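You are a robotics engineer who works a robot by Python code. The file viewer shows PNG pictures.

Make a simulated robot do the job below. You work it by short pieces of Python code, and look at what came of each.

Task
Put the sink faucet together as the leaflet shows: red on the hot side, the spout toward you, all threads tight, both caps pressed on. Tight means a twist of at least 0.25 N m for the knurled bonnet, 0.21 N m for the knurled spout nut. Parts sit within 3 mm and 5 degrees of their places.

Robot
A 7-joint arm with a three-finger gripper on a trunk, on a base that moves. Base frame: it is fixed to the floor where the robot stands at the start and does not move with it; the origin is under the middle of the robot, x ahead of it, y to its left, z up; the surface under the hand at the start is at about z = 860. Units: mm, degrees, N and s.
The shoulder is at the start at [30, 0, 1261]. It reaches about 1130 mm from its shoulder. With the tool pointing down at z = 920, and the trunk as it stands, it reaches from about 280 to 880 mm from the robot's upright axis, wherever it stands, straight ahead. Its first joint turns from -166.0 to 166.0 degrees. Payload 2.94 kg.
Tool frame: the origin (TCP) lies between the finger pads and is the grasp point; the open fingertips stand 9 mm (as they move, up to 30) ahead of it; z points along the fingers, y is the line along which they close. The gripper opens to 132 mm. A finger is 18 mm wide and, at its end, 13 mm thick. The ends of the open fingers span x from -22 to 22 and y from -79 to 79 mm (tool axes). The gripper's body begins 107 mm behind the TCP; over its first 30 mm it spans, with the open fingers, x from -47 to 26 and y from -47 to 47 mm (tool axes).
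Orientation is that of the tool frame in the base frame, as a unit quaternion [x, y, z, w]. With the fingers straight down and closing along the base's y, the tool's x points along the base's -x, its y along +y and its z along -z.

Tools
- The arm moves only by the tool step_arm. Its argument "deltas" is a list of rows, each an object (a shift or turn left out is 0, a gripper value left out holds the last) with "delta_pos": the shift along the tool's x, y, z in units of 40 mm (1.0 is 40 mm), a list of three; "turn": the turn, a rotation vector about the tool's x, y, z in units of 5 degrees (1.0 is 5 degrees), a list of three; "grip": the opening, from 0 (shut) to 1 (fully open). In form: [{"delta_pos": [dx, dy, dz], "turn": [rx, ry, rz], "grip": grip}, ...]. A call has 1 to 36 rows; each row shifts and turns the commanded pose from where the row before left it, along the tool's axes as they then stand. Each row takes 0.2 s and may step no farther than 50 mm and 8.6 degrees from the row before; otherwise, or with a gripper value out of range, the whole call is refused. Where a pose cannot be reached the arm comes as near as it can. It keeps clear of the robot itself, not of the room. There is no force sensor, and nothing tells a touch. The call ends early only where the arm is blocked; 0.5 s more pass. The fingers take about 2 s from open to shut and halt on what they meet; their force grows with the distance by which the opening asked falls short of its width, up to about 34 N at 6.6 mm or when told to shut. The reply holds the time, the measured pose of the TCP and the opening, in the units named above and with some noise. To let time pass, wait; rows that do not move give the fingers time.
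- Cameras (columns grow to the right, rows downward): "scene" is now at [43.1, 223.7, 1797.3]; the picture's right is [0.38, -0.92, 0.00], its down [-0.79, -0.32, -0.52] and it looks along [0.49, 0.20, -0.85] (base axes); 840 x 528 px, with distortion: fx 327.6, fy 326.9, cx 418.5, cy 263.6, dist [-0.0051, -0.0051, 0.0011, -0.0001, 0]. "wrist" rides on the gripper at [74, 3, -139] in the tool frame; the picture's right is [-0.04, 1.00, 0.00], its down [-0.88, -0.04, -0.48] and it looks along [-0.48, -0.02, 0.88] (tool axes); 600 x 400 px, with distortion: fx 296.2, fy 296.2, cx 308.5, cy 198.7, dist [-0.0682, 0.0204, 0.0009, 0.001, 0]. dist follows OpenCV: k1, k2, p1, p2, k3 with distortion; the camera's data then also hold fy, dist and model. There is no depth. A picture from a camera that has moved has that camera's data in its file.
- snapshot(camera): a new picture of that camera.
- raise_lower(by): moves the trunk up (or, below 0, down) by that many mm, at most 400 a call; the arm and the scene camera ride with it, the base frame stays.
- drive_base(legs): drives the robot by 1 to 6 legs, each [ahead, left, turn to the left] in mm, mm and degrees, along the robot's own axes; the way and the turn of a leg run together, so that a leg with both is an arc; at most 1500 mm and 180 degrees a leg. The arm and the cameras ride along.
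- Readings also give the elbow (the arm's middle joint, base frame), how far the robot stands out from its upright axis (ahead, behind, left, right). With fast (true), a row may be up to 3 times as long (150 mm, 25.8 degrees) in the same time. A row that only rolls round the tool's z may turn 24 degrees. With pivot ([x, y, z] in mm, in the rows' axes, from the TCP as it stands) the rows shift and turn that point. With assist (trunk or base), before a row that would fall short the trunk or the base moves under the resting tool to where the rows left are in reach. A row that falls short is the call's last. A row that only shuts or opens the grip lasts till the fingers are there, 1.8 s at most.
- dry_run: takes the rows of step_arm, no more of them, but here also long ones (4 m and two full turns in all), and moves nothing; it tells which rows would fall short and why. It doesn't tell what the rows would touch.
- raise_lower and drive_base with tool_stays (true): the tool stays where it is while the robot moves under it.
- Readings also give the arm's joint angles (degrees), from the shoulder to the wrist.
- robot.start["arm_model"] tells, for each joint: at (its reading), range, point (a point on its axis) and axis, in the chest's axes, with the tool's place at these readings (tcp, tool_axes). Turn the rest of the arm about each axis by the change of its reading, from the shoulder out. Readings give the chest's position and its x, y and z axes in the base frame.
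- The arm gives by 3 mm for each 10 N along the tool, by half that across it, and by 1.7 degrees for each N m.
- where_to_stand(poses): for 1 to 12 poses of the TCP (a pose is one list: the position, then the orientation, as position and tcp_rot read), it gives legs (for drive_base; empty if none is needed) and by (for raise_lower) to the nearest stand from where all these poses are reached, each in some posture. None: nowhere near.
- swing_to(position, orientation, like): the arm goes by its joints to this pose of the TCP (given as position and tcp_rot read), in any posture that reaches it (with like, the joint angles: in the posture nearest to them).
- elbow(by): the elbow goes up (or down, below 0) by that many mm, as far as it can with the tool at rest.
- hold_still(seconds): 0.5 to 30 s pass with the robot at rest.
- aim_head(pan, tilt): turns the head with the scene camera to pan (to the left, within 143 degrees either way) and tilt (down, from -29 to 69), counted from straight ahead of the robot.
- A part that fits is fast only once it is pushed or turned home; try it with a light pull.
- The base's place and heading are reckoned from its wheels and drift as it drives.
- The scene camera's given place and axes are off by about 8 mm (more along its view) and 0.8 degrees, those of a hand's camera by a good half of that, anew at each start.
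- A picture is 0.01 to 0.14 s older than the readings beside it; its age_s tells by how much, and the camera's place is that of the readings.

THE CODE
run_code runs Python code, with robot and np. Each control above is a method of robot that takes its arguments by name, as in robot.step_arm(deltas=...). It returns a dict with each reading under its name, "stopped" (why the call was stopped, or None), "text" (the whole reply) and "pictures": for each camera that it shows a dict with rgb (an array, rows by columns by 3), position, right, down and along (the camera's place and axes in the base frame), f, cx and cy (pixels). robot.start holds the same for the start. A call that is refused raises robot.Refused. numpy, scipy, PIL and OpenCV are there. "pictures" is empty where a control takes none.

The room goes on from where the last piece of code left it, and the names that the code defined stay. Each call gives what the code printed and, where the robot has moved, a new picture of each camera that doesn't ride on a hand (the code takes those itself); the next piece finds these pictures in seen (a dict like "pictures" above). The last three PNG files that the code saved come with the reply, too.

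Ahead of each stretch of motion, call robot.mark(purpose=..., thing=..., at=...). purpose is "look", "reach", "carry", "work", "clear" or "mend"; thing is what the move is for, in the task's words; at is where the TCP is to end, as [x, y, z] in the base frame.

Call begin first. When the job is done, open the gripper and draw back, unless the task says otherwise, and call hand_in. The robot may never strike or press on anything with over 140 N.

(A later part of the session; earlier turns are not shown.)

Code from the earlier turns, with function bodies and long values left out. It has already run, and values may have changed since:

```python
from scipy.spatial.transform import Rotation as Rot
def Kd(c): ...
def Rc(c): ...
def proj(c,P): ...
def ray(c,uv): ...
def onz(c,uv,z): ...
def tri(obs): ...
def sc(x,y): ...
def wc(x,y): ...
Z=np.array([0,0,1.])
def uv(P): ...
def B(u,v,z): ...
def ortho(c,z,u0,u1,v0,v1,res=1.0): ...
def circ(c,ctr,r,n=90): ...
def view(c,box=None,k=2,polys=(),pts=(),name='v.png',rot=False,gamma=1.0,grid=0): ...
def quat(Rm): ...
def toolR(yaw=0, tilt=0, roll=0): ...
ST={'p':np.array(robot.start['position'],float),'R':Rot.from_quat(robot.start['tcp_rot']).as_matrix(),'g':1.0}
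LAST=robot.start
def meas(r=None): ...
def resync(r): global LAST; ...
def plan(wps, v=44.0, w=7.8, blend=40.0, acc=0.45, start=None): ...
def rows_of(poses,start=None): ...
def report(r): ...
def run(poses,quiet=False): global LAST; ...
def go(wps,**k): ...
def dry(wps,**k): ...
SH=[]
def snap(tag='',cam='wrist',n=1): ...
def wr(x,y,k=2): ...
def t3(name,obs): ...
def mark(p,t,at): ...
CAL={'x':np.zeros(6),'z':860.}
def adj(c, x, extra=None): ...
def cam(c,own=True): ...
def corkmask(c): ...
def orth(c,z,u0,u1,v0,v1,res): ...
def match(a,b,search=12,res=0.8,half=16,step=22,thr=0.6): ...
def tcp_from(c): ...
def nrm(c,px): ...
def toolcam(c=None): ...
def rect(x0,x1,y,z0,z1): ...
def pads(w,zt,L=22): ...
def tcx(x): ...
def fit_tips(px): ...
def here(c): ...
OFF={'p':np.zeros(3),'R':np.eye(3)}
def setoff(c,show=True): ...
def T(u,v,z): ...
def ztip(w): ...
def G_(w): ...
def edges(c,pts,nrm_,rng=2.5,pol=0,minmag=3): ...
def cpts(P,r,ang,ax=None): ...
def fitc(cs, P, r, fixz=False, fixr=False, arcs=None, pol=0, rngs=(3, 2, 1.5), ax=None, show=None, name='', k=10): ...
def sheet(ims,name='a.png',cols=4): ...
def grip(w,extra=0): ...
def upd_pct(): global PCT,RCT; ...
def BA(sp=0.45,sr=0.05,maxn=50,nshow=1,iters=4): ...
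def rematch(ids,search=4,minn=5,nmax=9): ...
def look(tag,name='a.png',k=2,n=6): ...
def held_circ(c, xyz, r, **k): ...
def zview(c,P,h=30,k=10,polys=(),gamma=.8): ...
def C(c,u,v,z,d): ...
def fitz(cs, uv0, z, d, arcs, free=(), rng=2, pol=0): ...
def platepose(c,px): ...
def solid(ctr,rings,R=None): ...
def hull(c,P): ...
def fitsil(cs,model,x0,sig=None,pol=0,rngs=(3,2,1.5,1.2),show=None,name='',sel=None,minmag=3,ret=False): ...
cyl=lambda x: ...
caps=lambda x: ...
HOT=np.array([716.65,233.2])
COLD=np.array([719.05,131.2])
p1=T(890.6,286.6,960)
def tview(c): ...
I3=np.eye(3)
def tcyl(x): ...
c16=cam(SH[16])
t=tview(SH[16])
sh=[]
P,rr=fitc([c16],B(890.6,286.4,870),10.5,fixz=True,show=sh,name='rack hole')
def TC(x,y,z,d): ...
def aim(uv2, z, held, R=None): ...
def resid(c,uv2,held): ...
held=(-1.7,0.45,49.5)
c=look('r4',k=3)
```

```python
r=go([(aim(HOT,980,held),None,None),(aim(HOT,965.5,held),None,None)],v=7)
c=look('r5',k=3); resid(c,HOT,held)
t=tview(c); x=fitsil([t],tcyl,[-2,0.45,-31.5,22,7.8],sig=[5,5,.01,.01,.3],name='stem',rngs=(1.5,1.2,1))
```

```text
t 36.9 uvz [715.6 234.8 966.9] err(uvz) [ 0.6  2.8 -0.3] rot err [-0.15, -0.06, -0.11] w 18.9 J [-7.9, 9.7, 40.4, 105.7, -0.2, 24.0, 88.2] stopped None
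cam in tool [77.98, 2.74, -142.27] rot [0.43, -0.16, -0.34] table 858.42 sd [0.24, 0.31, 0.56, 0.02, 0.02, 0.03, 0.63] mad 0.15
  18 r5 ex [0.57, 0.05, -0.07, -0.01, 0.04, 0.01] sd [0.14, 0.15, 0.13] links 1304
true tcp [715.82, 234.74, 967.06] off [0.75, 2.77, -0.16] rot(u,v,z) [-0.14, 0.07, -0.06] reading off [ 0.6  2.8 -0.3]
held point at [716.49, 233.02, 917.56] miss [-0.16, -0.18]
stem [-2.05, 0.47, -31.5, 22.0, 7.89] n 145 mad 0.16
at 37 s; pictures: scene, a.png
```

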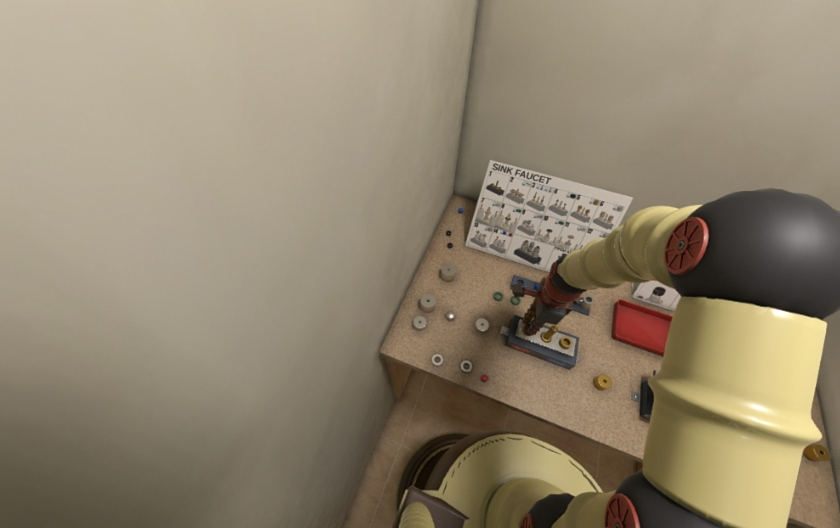

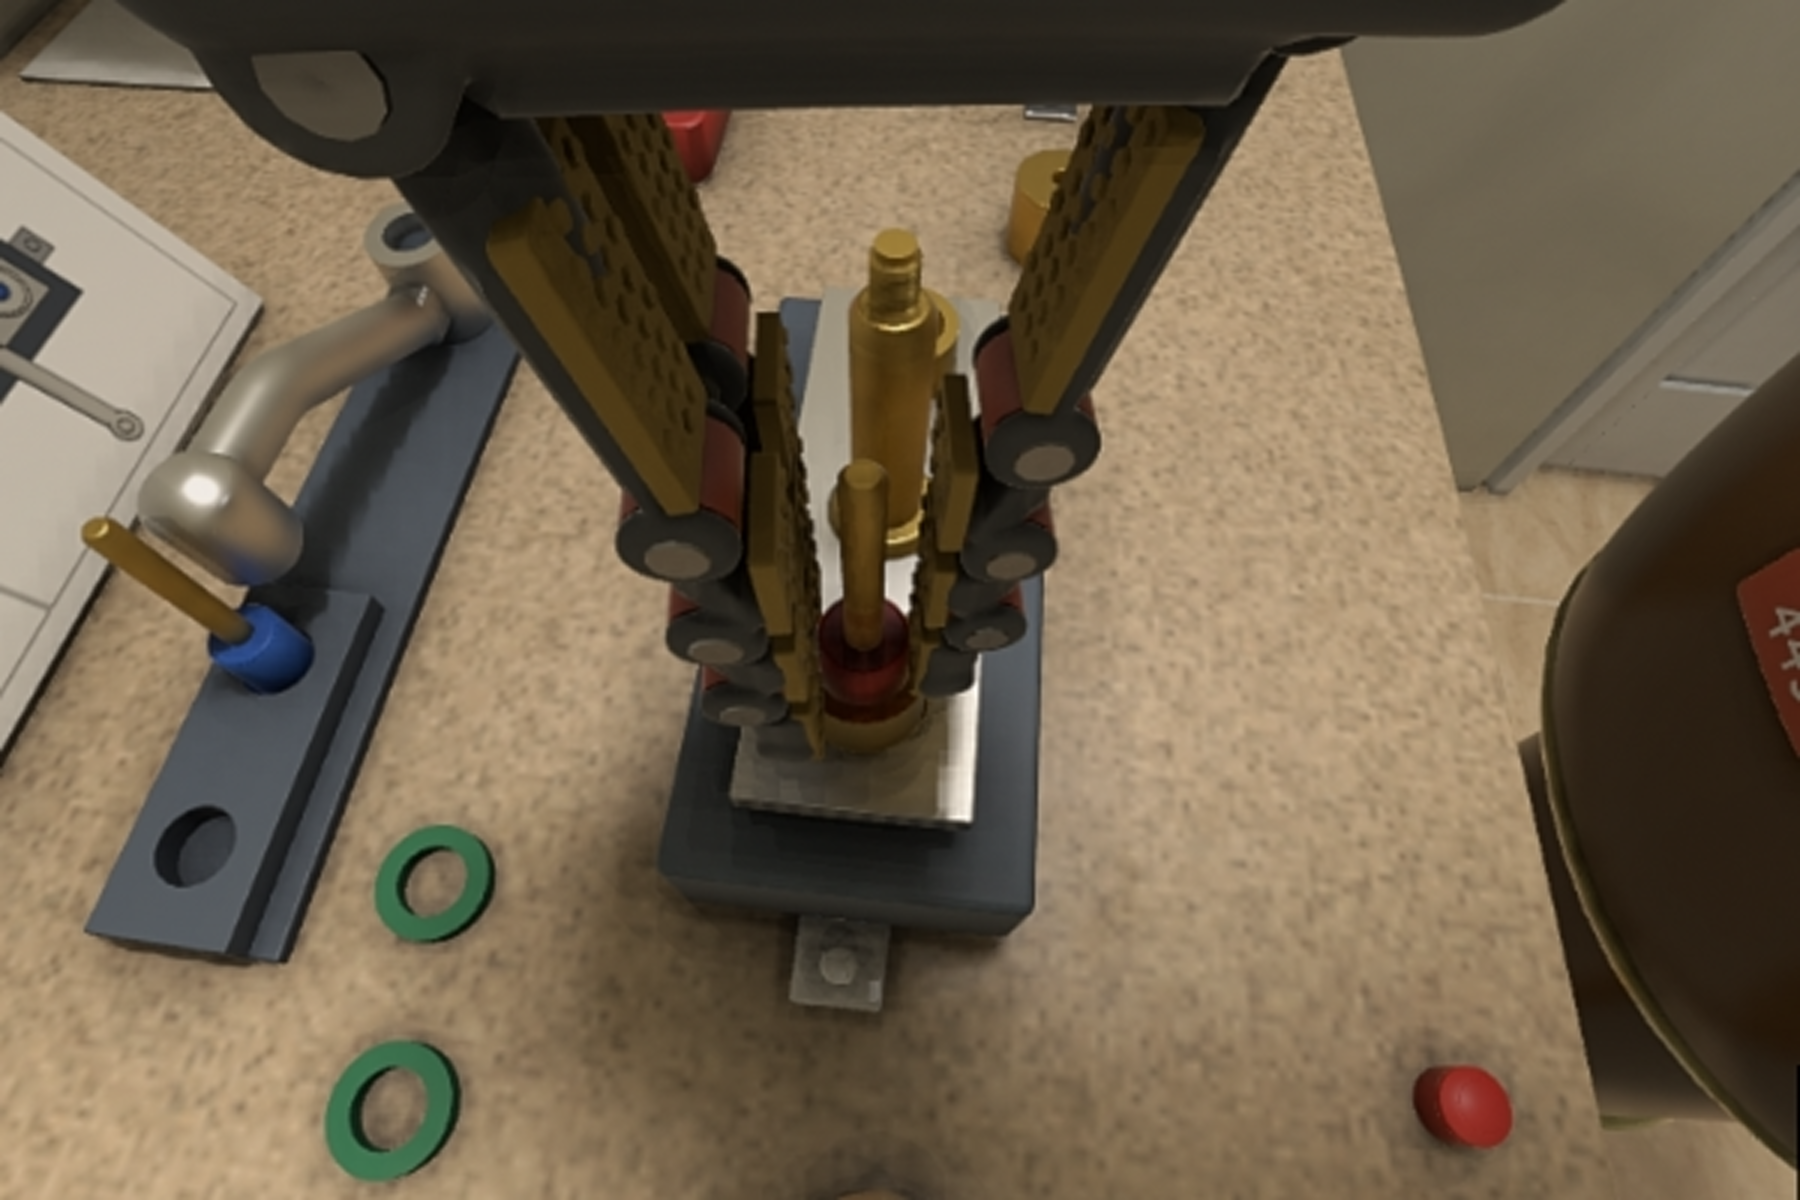

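```python
mark('work','red cartridge',B(715.8,234.7,966))
r=go([(ST['p']-Z*3,None,None)],v=4)
c=look('r6',name=None); resid(c,HOT,held)
t=tview(c); x=fitsil([t],tcyl,[-2,0.45,-31.5,22,7.8],sig=[5,5,.01,.01,.3],name='stem',rngs=(1.5,1.2,1))
```

```text
t 37.7 uvz [716.7 235.  962.4] err(uvz) [ 1.7  3.1 -1.8] rot err [-0.15, -0.06, -0.11] w 18.9 J [-7.9, 10.1, 40.6, 105.5, -0.2, 23.7, 88.3] stopped None
cam in tool [77.95, 2.73, -142.25] rot [0.43, -0.16, -0.33] table 858.32 sd [0.24, 0.31, 0.56, 0.02, 0.02, 0.03, 0.62] mad 0.15
  19 r6 ex [-0.56, -0.46, 0.93, 0.03, 0.01, 0.01] sd [0.14, 0.14, 0.13] links 1602
true tcp [716.14, 234.81, 963.71] off [1.07, 2.84, -0.51] rot(u,v,z) [-0.13, 0.07, -0.08] reading off [ 1.7  3.1 -1.8]
held point at [716.81, 233.1, 914.22] miss [0.16, -0.1]
stem [-2.05, 0.5, -31.5, 22.0, 7.88] n 140 mad 0.14
at 38 s; pictures: scene
```

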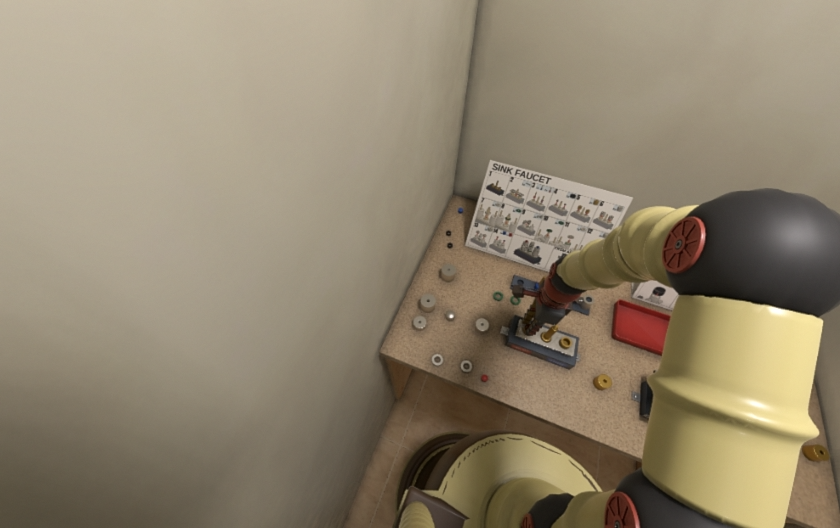

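```python
c5,c6,c13,c12=[cam(SH[i]) for i in (5,6,13,12)]
ims=[zview(c,B(*P,925),24,10,[C(c,*P,z,20.7) for z in (932.2,915,912,909)]) for c,P in ((c6,HOT),(c5,COLD),(c13,HOT))]
ims+=[zview(c,B(*P,925),24,10) for c,P in ((c6,HOT),(c5,COLD),(c13,HOT))]
sheet(ims,'a.png',3)
```

```text
at 38 s; pictures: a.png
```

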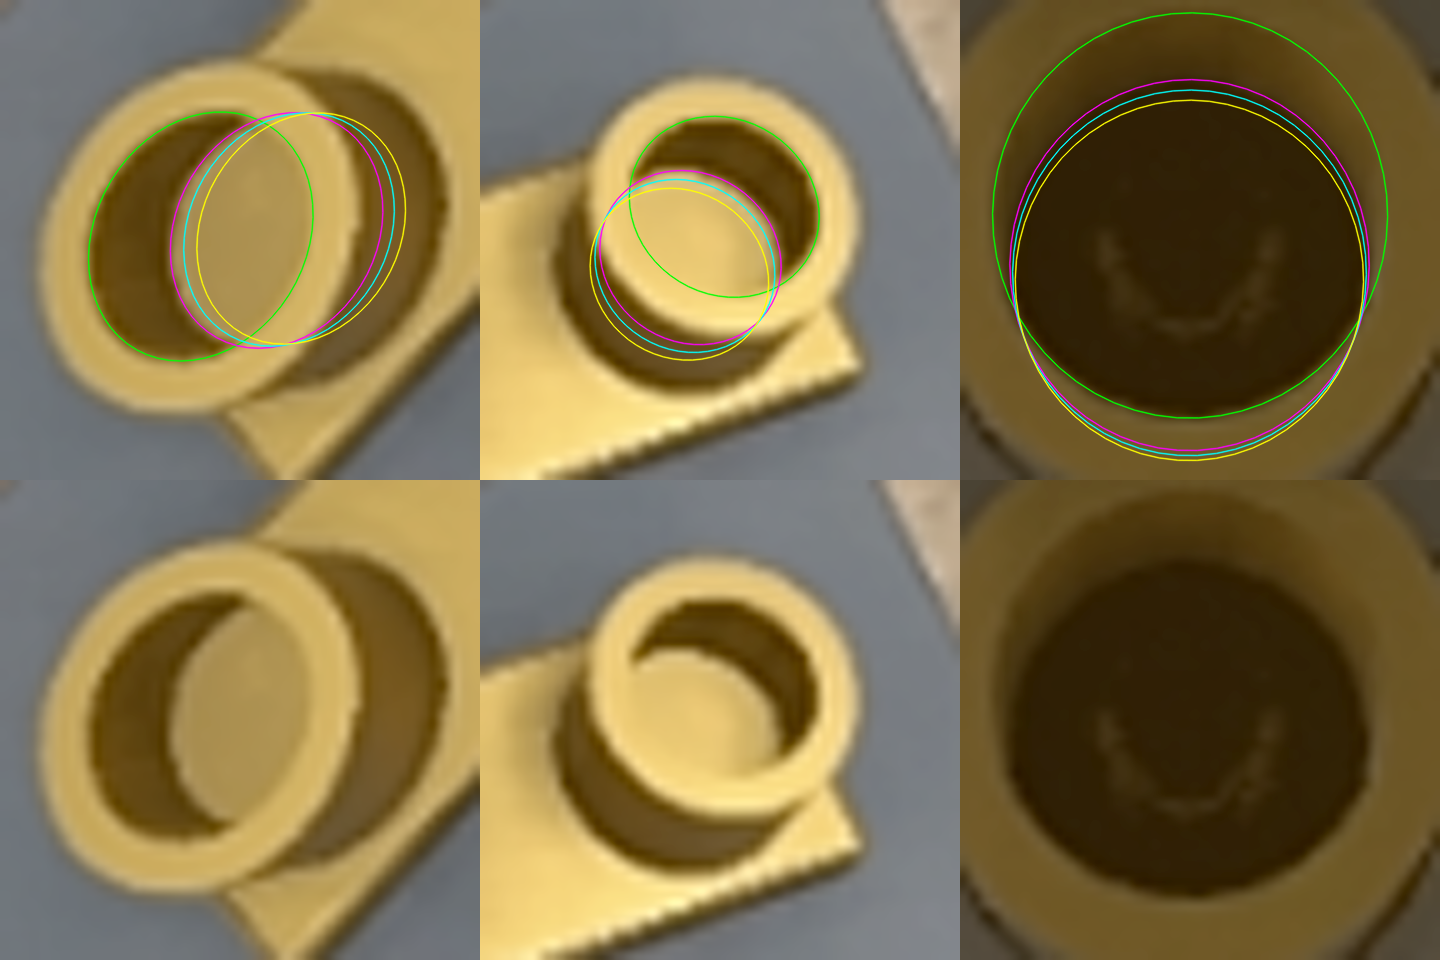

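```python
mark('clear','red cartridge',B(716,235,1040))
grip(31)
Rb=toolR(-68); BLUE=np.array([891.7,231.2])
mark('reach','blue cartridge',B(889.3,237.2,912))
p1=ST['p']+Z*75
OFF['p']=B(1.5,2.2,0)
r=go([(p1,None,None),(T(800,240,1045),None,None),(aim(BLUE,1020,(-6.5,0,0),Rb),Rb,None),(aim(BLUE,968,(-6.5,0,0),Rb),Rb,None,25)],blend=25)
c=look('b1',k=3); resid(c,BLUE,(-6.5,0,29))
```

```text
t 38.6 uvz [715.6 235.9 964.2] err(uvz) [ 0.5  3.9 -0. ] rot err [-0.26, -0.01, -0.11] w 30.8 J [-8.0, 10.1, 40.6, 105.5, -0.3, 23.7, 88.5] stopped None
t 41.0 uvz [888.8 237.3 967.2] err(uvz) [ 1.   2.2 -0.8] rot err [-0.36, -0.0, -0.17] w 30.8 J [-5.9, 29.1, 31.1, 81.2, -0.4, 38.4, 74.5] stopped None
cam in tool [77.93, 2.68, -142.28] rot [0.43, -0.16, -0.34] table 858.38 sd [0.24, 0.31, 0.56, 0.02, 0.02, 0.03, 0.62] mad 0.15
  20 b1 ex [0.4, -0.18, 0.56, 0.11, -0.07, -0.0] sd [0.16, 0.15, 0.14] links 916
true tcp [889.08, 237.31, 967.01] off [1.3, 2.28, -0.99] rot(u,v,z) [-0.22, -0.0, -0.21] reading off [ 1.   2.2 -0.8]
held point at [891.49, 231.16, 938.03] miss [-0.21, -0.04]
at 41 s; pictures: scene, a.png
```

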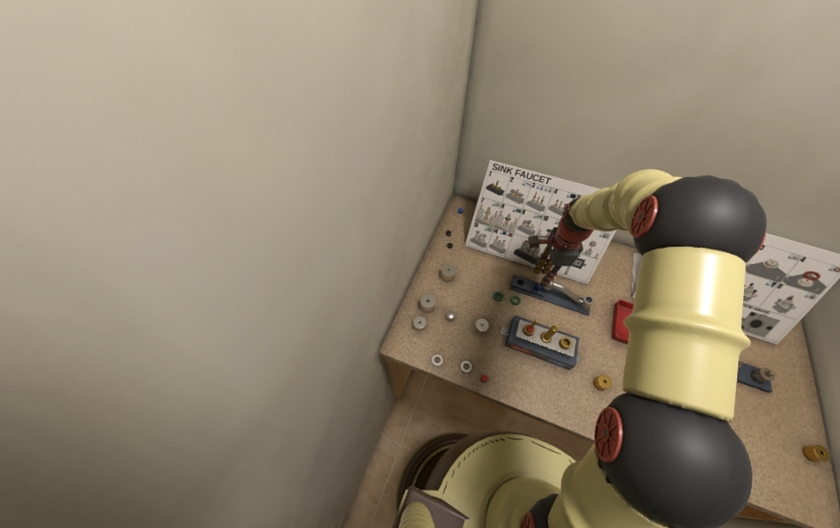

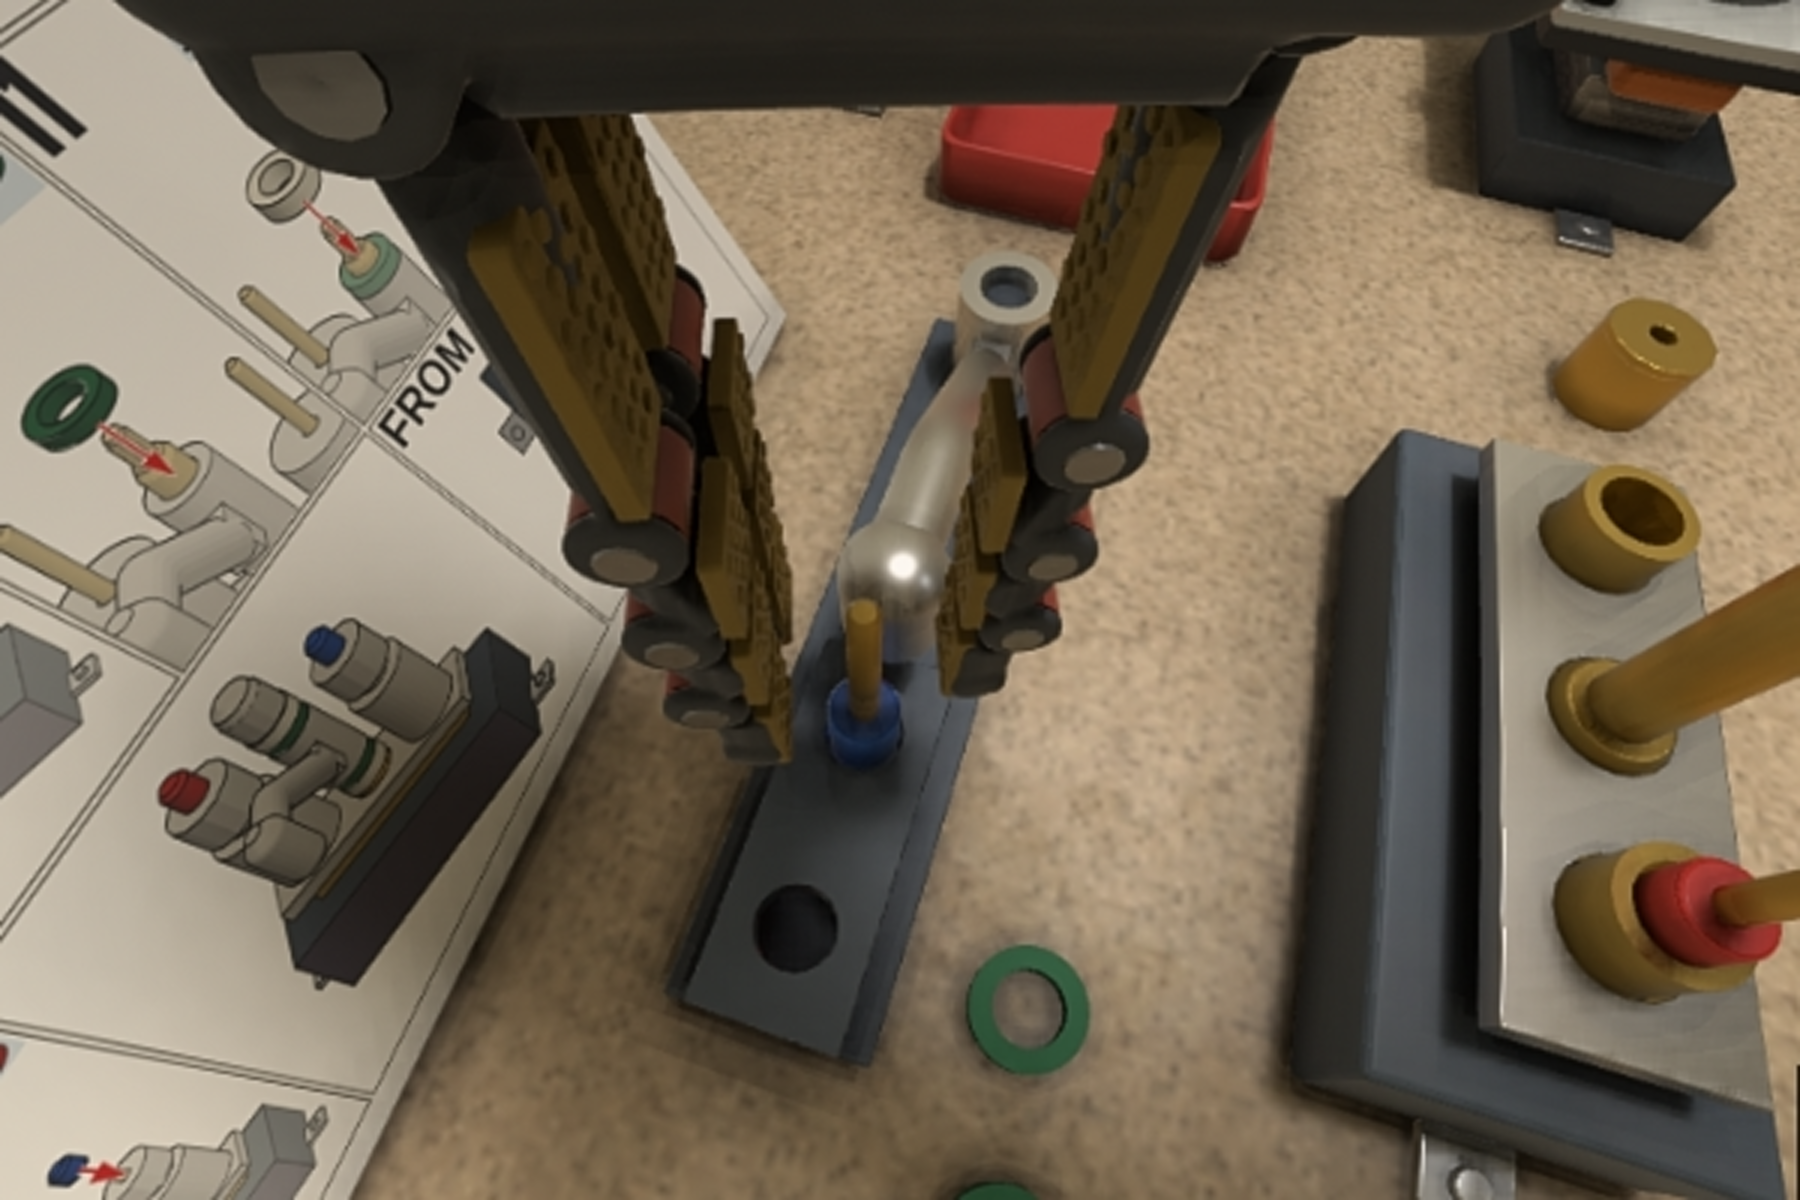

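```python
r=go([(aim(BLUE,913,(-5.3,0,29)),None,None)],v=22)
r=grip(10)
c=look('b2',k=3); resid(c,BLUE,(-5.3,0,29))
t=tview(c); x=fitsil([t],tcyl,[-6,0.3,-31.5,22,7.8],sig=[5,5,.01,.01,.3],name='stem',rngs=(3,1.5,1.2,1))
```

```text
t 42.1 uvz [890.7 236.2 911.4] err(uvz) [ 2.3  2.2 -2.6] rot err [-0.36, -0.0, -0.17] w 30.8 J [-5.9, 33.9, 32.7, 79.0, -0.4, 34.2, 74.5] stopped None
t 43.0 uvz [889.  236.3 911.5] err(uvz) [ 0.6  2.4 -2.5] rot err [-0.51, -0.07, -0.17] w 19.4 J [-5.9, 33.9, 32.8, 79.0, -0.5, 34.2, 74.6] stopped None
cam in tool [77.91, 2.65, -142.28] rot [0.44, -0.16, -0.34] table 858.32 sd [0.23, 0.31, 0.56, 0.01, 0.02, 0.03, 0.62] mad 0.15
  21 b2 ex [-0.11, 0.21, 0.9, 0.13, 0.0, -0.02] sd [0.15, 0.14, 0.13] links 665
true tcp [888.82, 236.32, 912.14] off [0.4, 2.37, -1.85] rot(u,v,z) [-0.31, 0.13, -0.23] reading off [ 0.6  2.4 -2.5]
held point at [890.72, 231.25, 883.16] miss [-0.98, 0.05]
stem [-6.64, 0.09, -31.5, 22.0, 8.13] n 149 mad 0.16
at 43 s; pictures: scene, a.png
```

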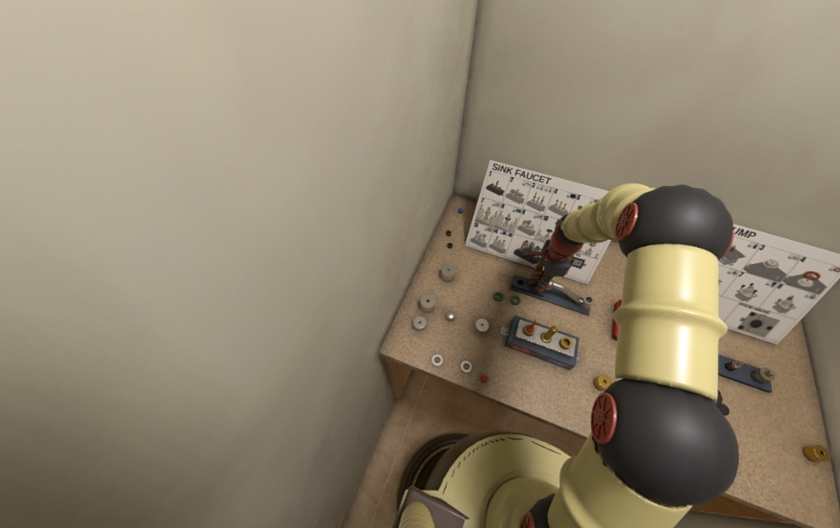

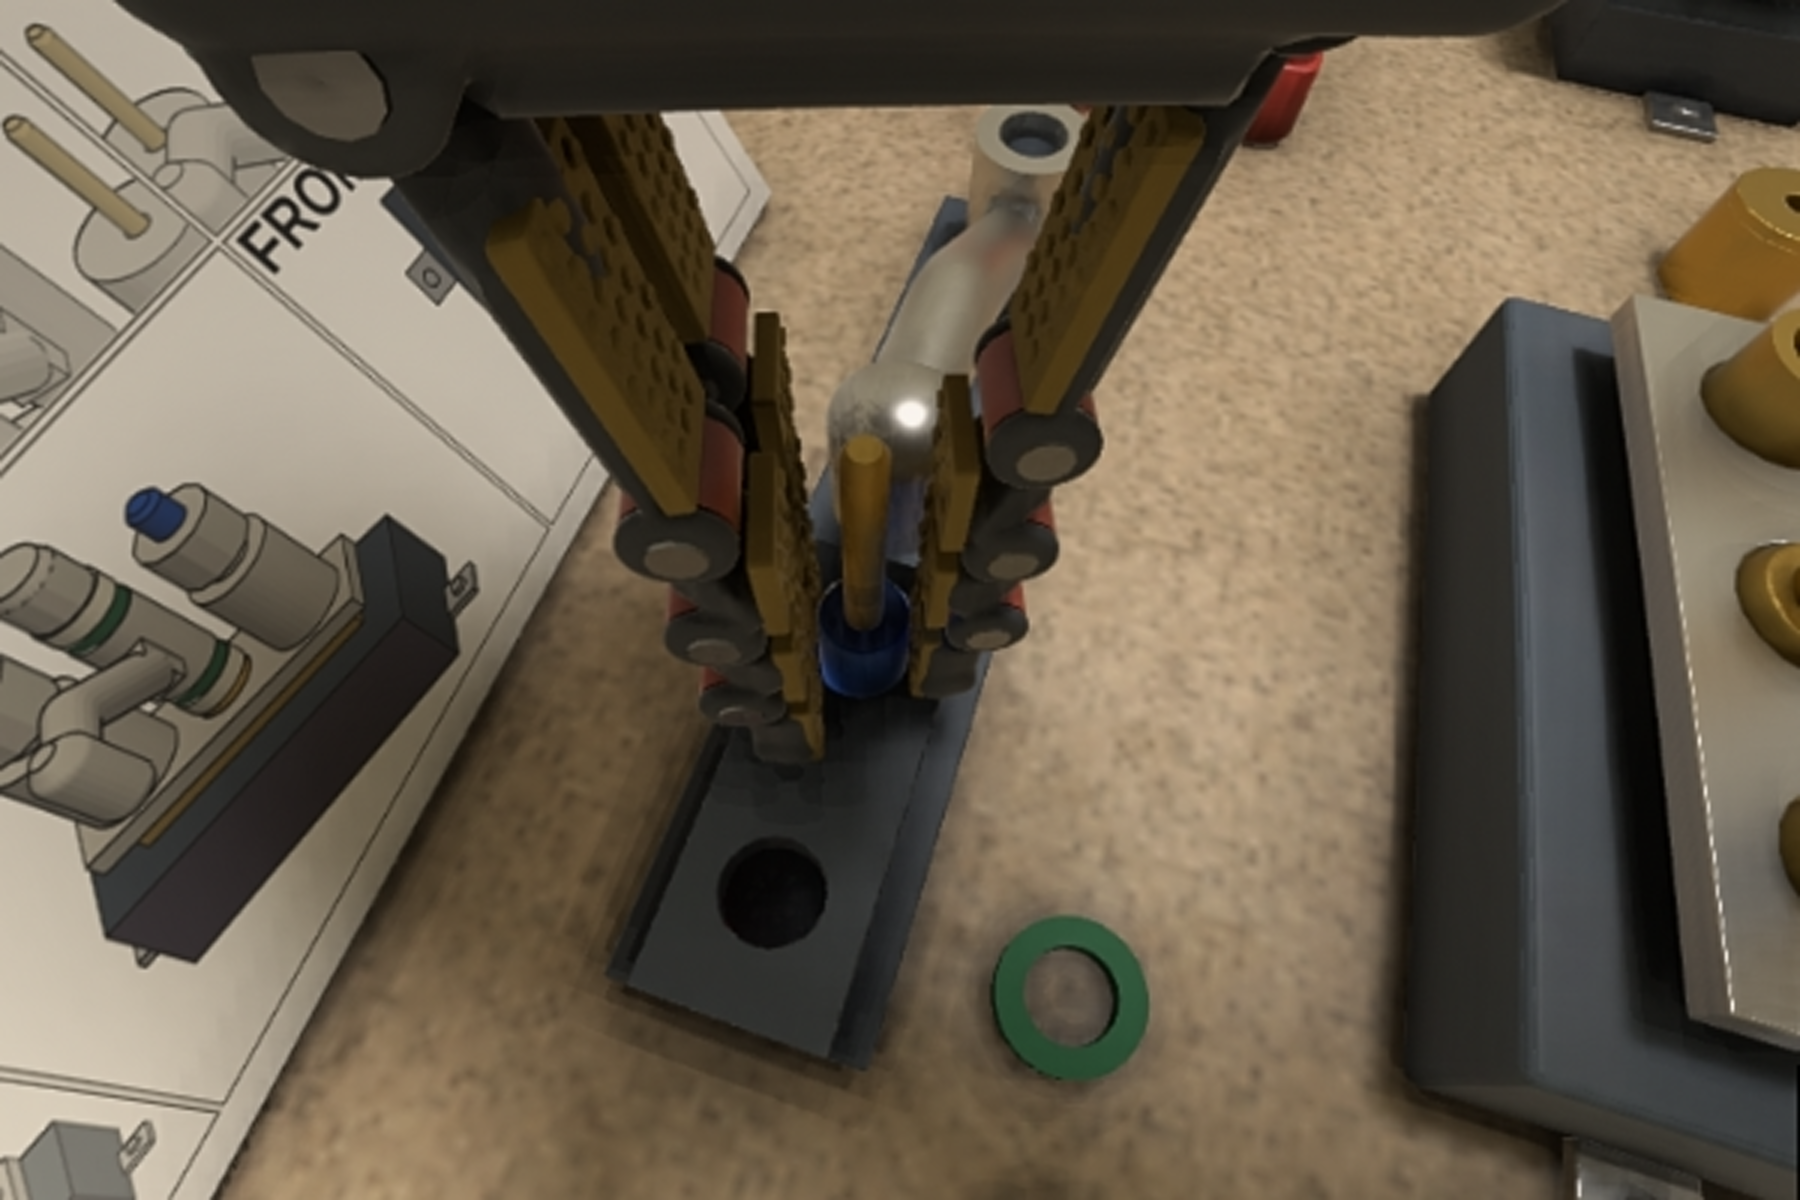

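```python
mark('carry','blue cartridge',B(717,136.5,963))
held=(-5.7,0.15,47.5); p=ST['p'].copy()
OFF['p']=B(0.8,2.7,-0.8); OFF['R']=Rot.from_rotvec(B(-.18,.07,-.1),degrees=True).as_matrix()
r=go([(p+B(0,1,12),None,None,12),(p+B(0,8,50),None,None,25),(T(860,225,1020),None,None),(T(780,135,1020),None,None),(aim(COLD,1012,held),None,None),(aim(COLD,986,held),None,None,15)],blend=25)
c=look('b3',k=3); resid(c,COLD,held)
t=tview(c); x=fitsil([t],tcyl,[-6,0.3,-32.6,20.9,7.8],sig=[5,5,.01,.01,.3],name='stem',rngs=(3,1.5,1.2,1))
```

```text
t 45.8 uvz [716.8 134.4 986.4] err(uvz) [ 0.8  0.5 -0.4] rot err [-0.36, -0.0, -0.17] w 19.4 J [4.7, 7.4, 39.8, 106.5, -0.6, 26.3, 64.2] stopped None
cam in tool [77.96, 2.67, -142.29] rot [0.43, -0.16, -0.35] table 858.31 sd [0.23, 0.31, 0.56, 0.01, 0.02, 0.03, 0.62] mad 0.15
  22 b3 ex [-1.28, 0.7, 0.32, 0.03, -0.08, -0.02] sd [0.12, 0.12, 0.12] links 1420
true tcp [716.36, 135.98, 987.42] off [0.32, 2.1, 0.62] rot(u,v,z) [-0.31, 0.07, -0.25] reading off [ 0.8  0.5 -0.4]
held point at [718.56, 130.49, 939.95] miss [-0.49, -0.71]
stem [-5.83, 0.1, -32.6, 20.9, 7.87] n 153 mad 0.16
at 46 s; pictures: scene, a.png
```

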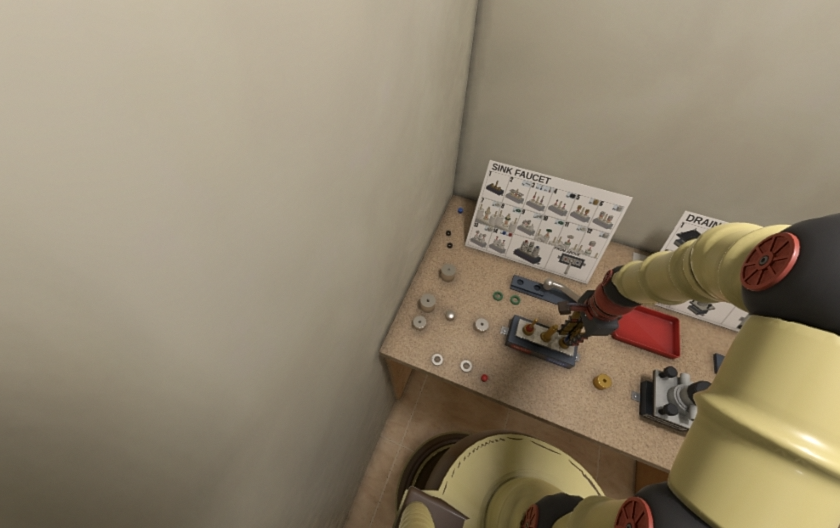

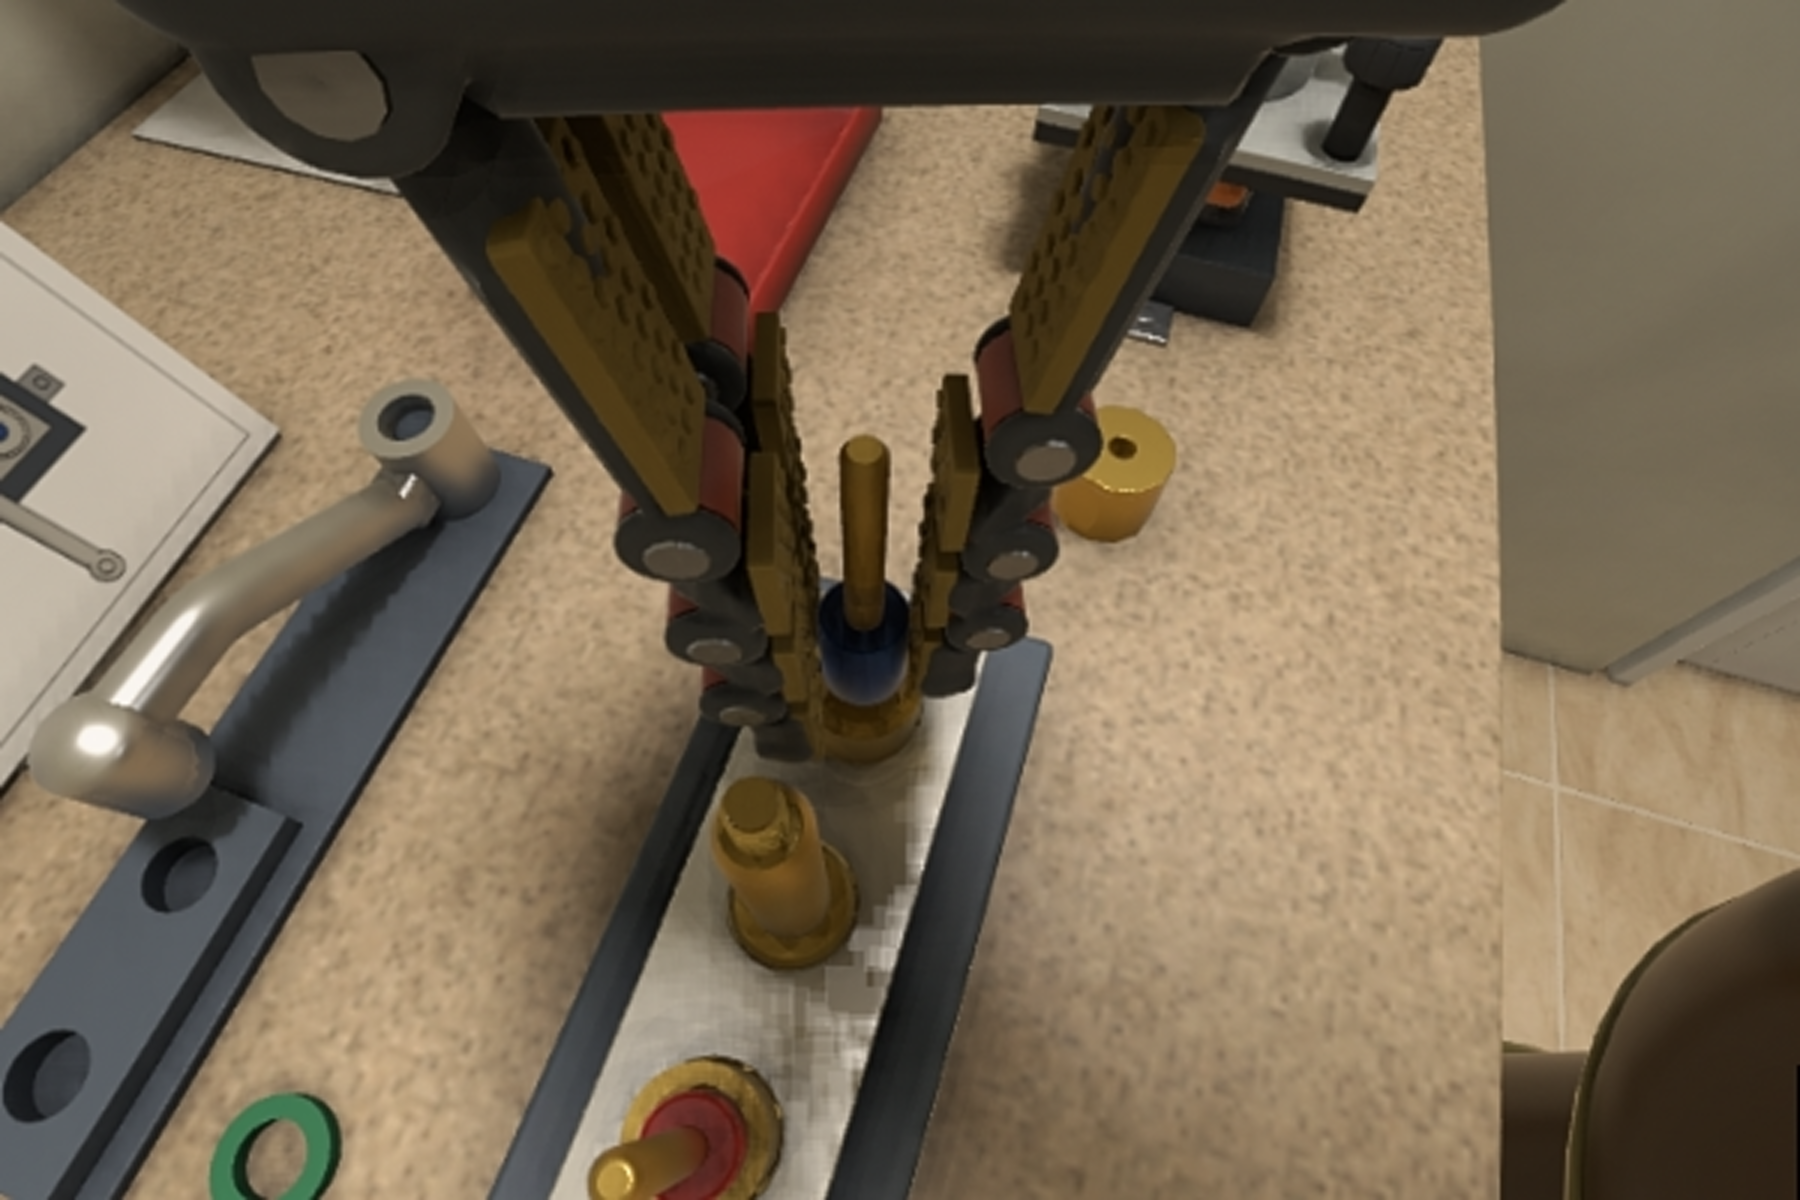

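```python
held=(-5.6,0.1,47.5)
r=go([(aim(COLD,982,held),None,None),(aim(COLD,962.3,held),None,None)],v=7,blend=1)
c=look('b4',k=3); resid(c,COLD,held)
t=tview(c); x=fitsil([t],tcyl,[-6,0.3,-32.6,20.9,7.8],sig=[5,5,.01,.01,.3],name='stem',rngs=(3,1.5,1.2,1))
```

```text
t 47.1 uvz [715.7 137.9 963. ] err(uvz) [-0.9  3.4  1.3] rot err [-0.29, -0.15, -0.32] w 19.4 J [4.5, 9.8, 41.2, 105.3, -0.8, 23.5, 64.6] stopped None
cam in tool [77.92, 2.7, -142.26] rot [0.43, -0.16, -0.35] table 858.33 sd [0.23, 0.31, 0.56, 0.01, 0.02, 0.03, 0.62] mad 0.15
  23 b4 ex [0.67, -0.35, -0.25, -0.04, -0.0, 0.03] sd [0.11, 0.12, 0.11] links 1652
true tcp [716.85, 137.21, 962.73] off [0.23, 2.69, 1.05] rot(u,v,z) [-0.37, 0.07, -0.26] reading off [-0.9  3.4  1.3]
held point at [718.96, 131.74, 915.26] miss [-0.09, 0.54]
stem [-5.84, 0.09, -32.6, 20.9, 7.87] n 154 mad 0.16
at 47 s; pictures: scene, a.png
```

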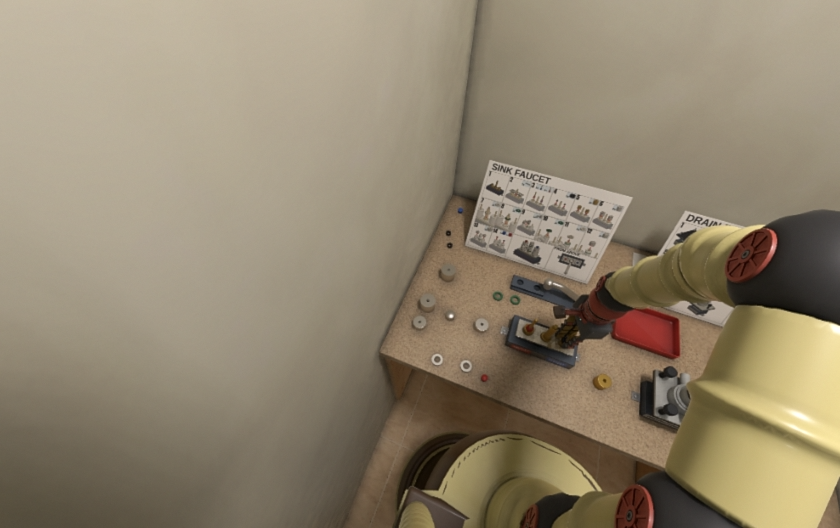

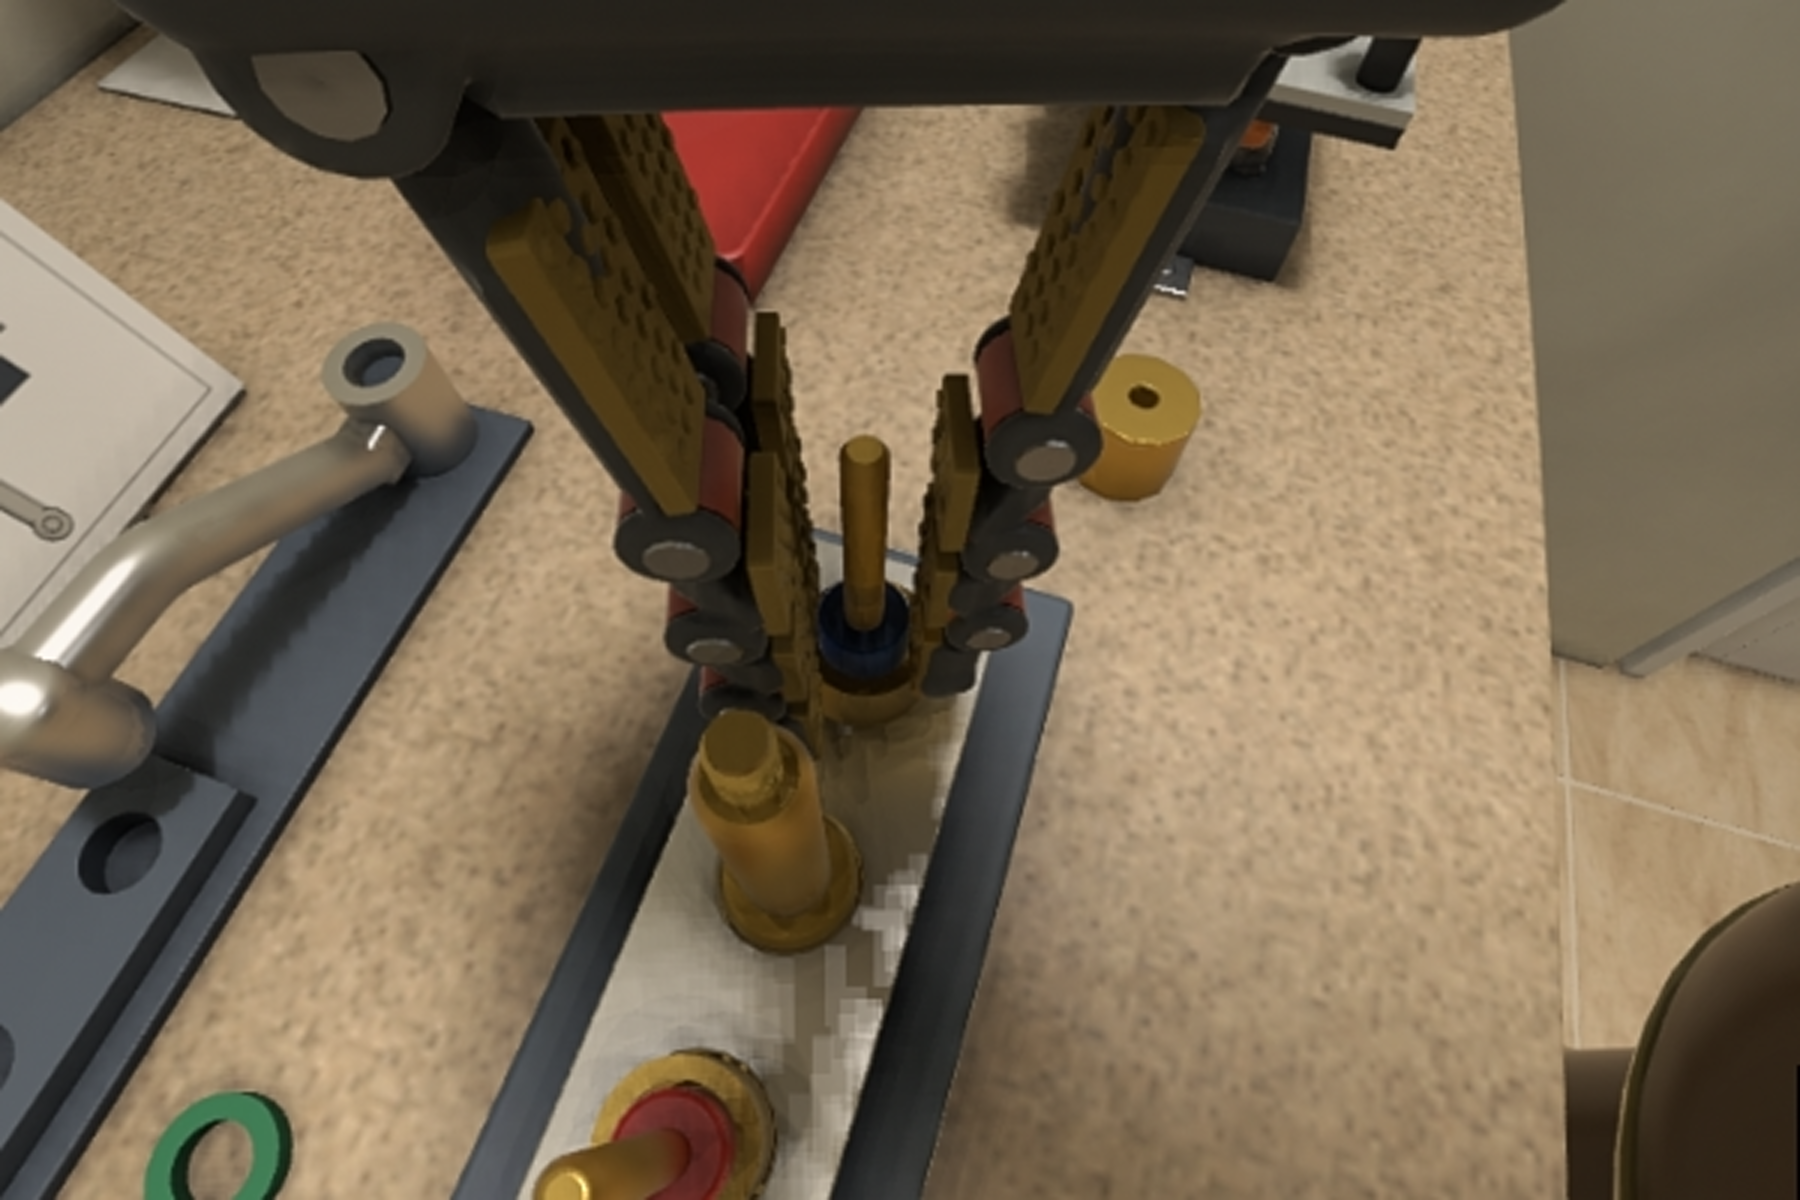

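```python
c4,c5=cam(SH[4]),cam(SH[5]); zt=CAL['z']; sh=[]
P1=t3('pack far',[(c4,wr(331,919,3)),(c5,wr(52,538,3))]); P2=t3('pack near',[(c4,wr(335,1004,3)),(c5,wr(88,607,3))])
for P in (P1,P2): fitsil([c4,c5],cyl,[uv(P)[0],uv(P)[1],zt,zt+7,18],sig=[9,9,.01,5,5],pol=1,show=sh,rngs=(4,3,2,1.5))
for a in [(105,1195),(230,965),(378,702)]: print('bench edge',uv(onz(c4,wr(*a,k=3),zt)))
for a in [(445,966),(1239,914)]: print('leaflet foot',uv(onz(c4,wr(*a,k=3),zt)))
print('blue cap',uv(onz(c4,wr(413,761,3),zt+6)))
t3('leaflet top right',[(c4,wr(1243,338,3)),(SH[3],np.array([632.,195]))])
sheet(sh,'a.png'); view(SH[4],(440,0,600,200),6,name='b.png',rot=True,gamma=.8)
view(SH[3],(370,150,530,400),5,name='c.png')
print(LAST['robot x, y, heading'],uv(np.r_[LAST['robot x, y, heading'][:2],0]))
```

```text
pack far [997.3 576.5 858.3] [array([ 0.1, -0. ]), array([-0.1,  0. ])]
pack near [946.3 551.8 859.7] [array([ 0.2, -0.1]), array([-0.2,  0.1])]
 [993.5, 573.18, 858.33, 866.08, 19.29] n 95 mad 0.06
 [944.05, 549.8, 858.33, 866.1, 19.25] n 101 mad 0.06
bench edge [860.5 616.4 858.3]
bench edge [970.1 619.5 858.3]
bench edge [1174.   620.9  858.3]
leaflet foot [967.5 502.3 858.3]
leaflet foot [979.9  78.2 858.3]
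blue cap [1110.1  569.7  864.3]
leaflet top right [1098.4   94.2 1132.7] [array([-3.2, -1.2]), array([-1.3, -1.2])]
[114.5, 276.0, 31.9] [242.4 174.7   0. ]
at 47 s; pictures: a.png, b.png, c.png
```

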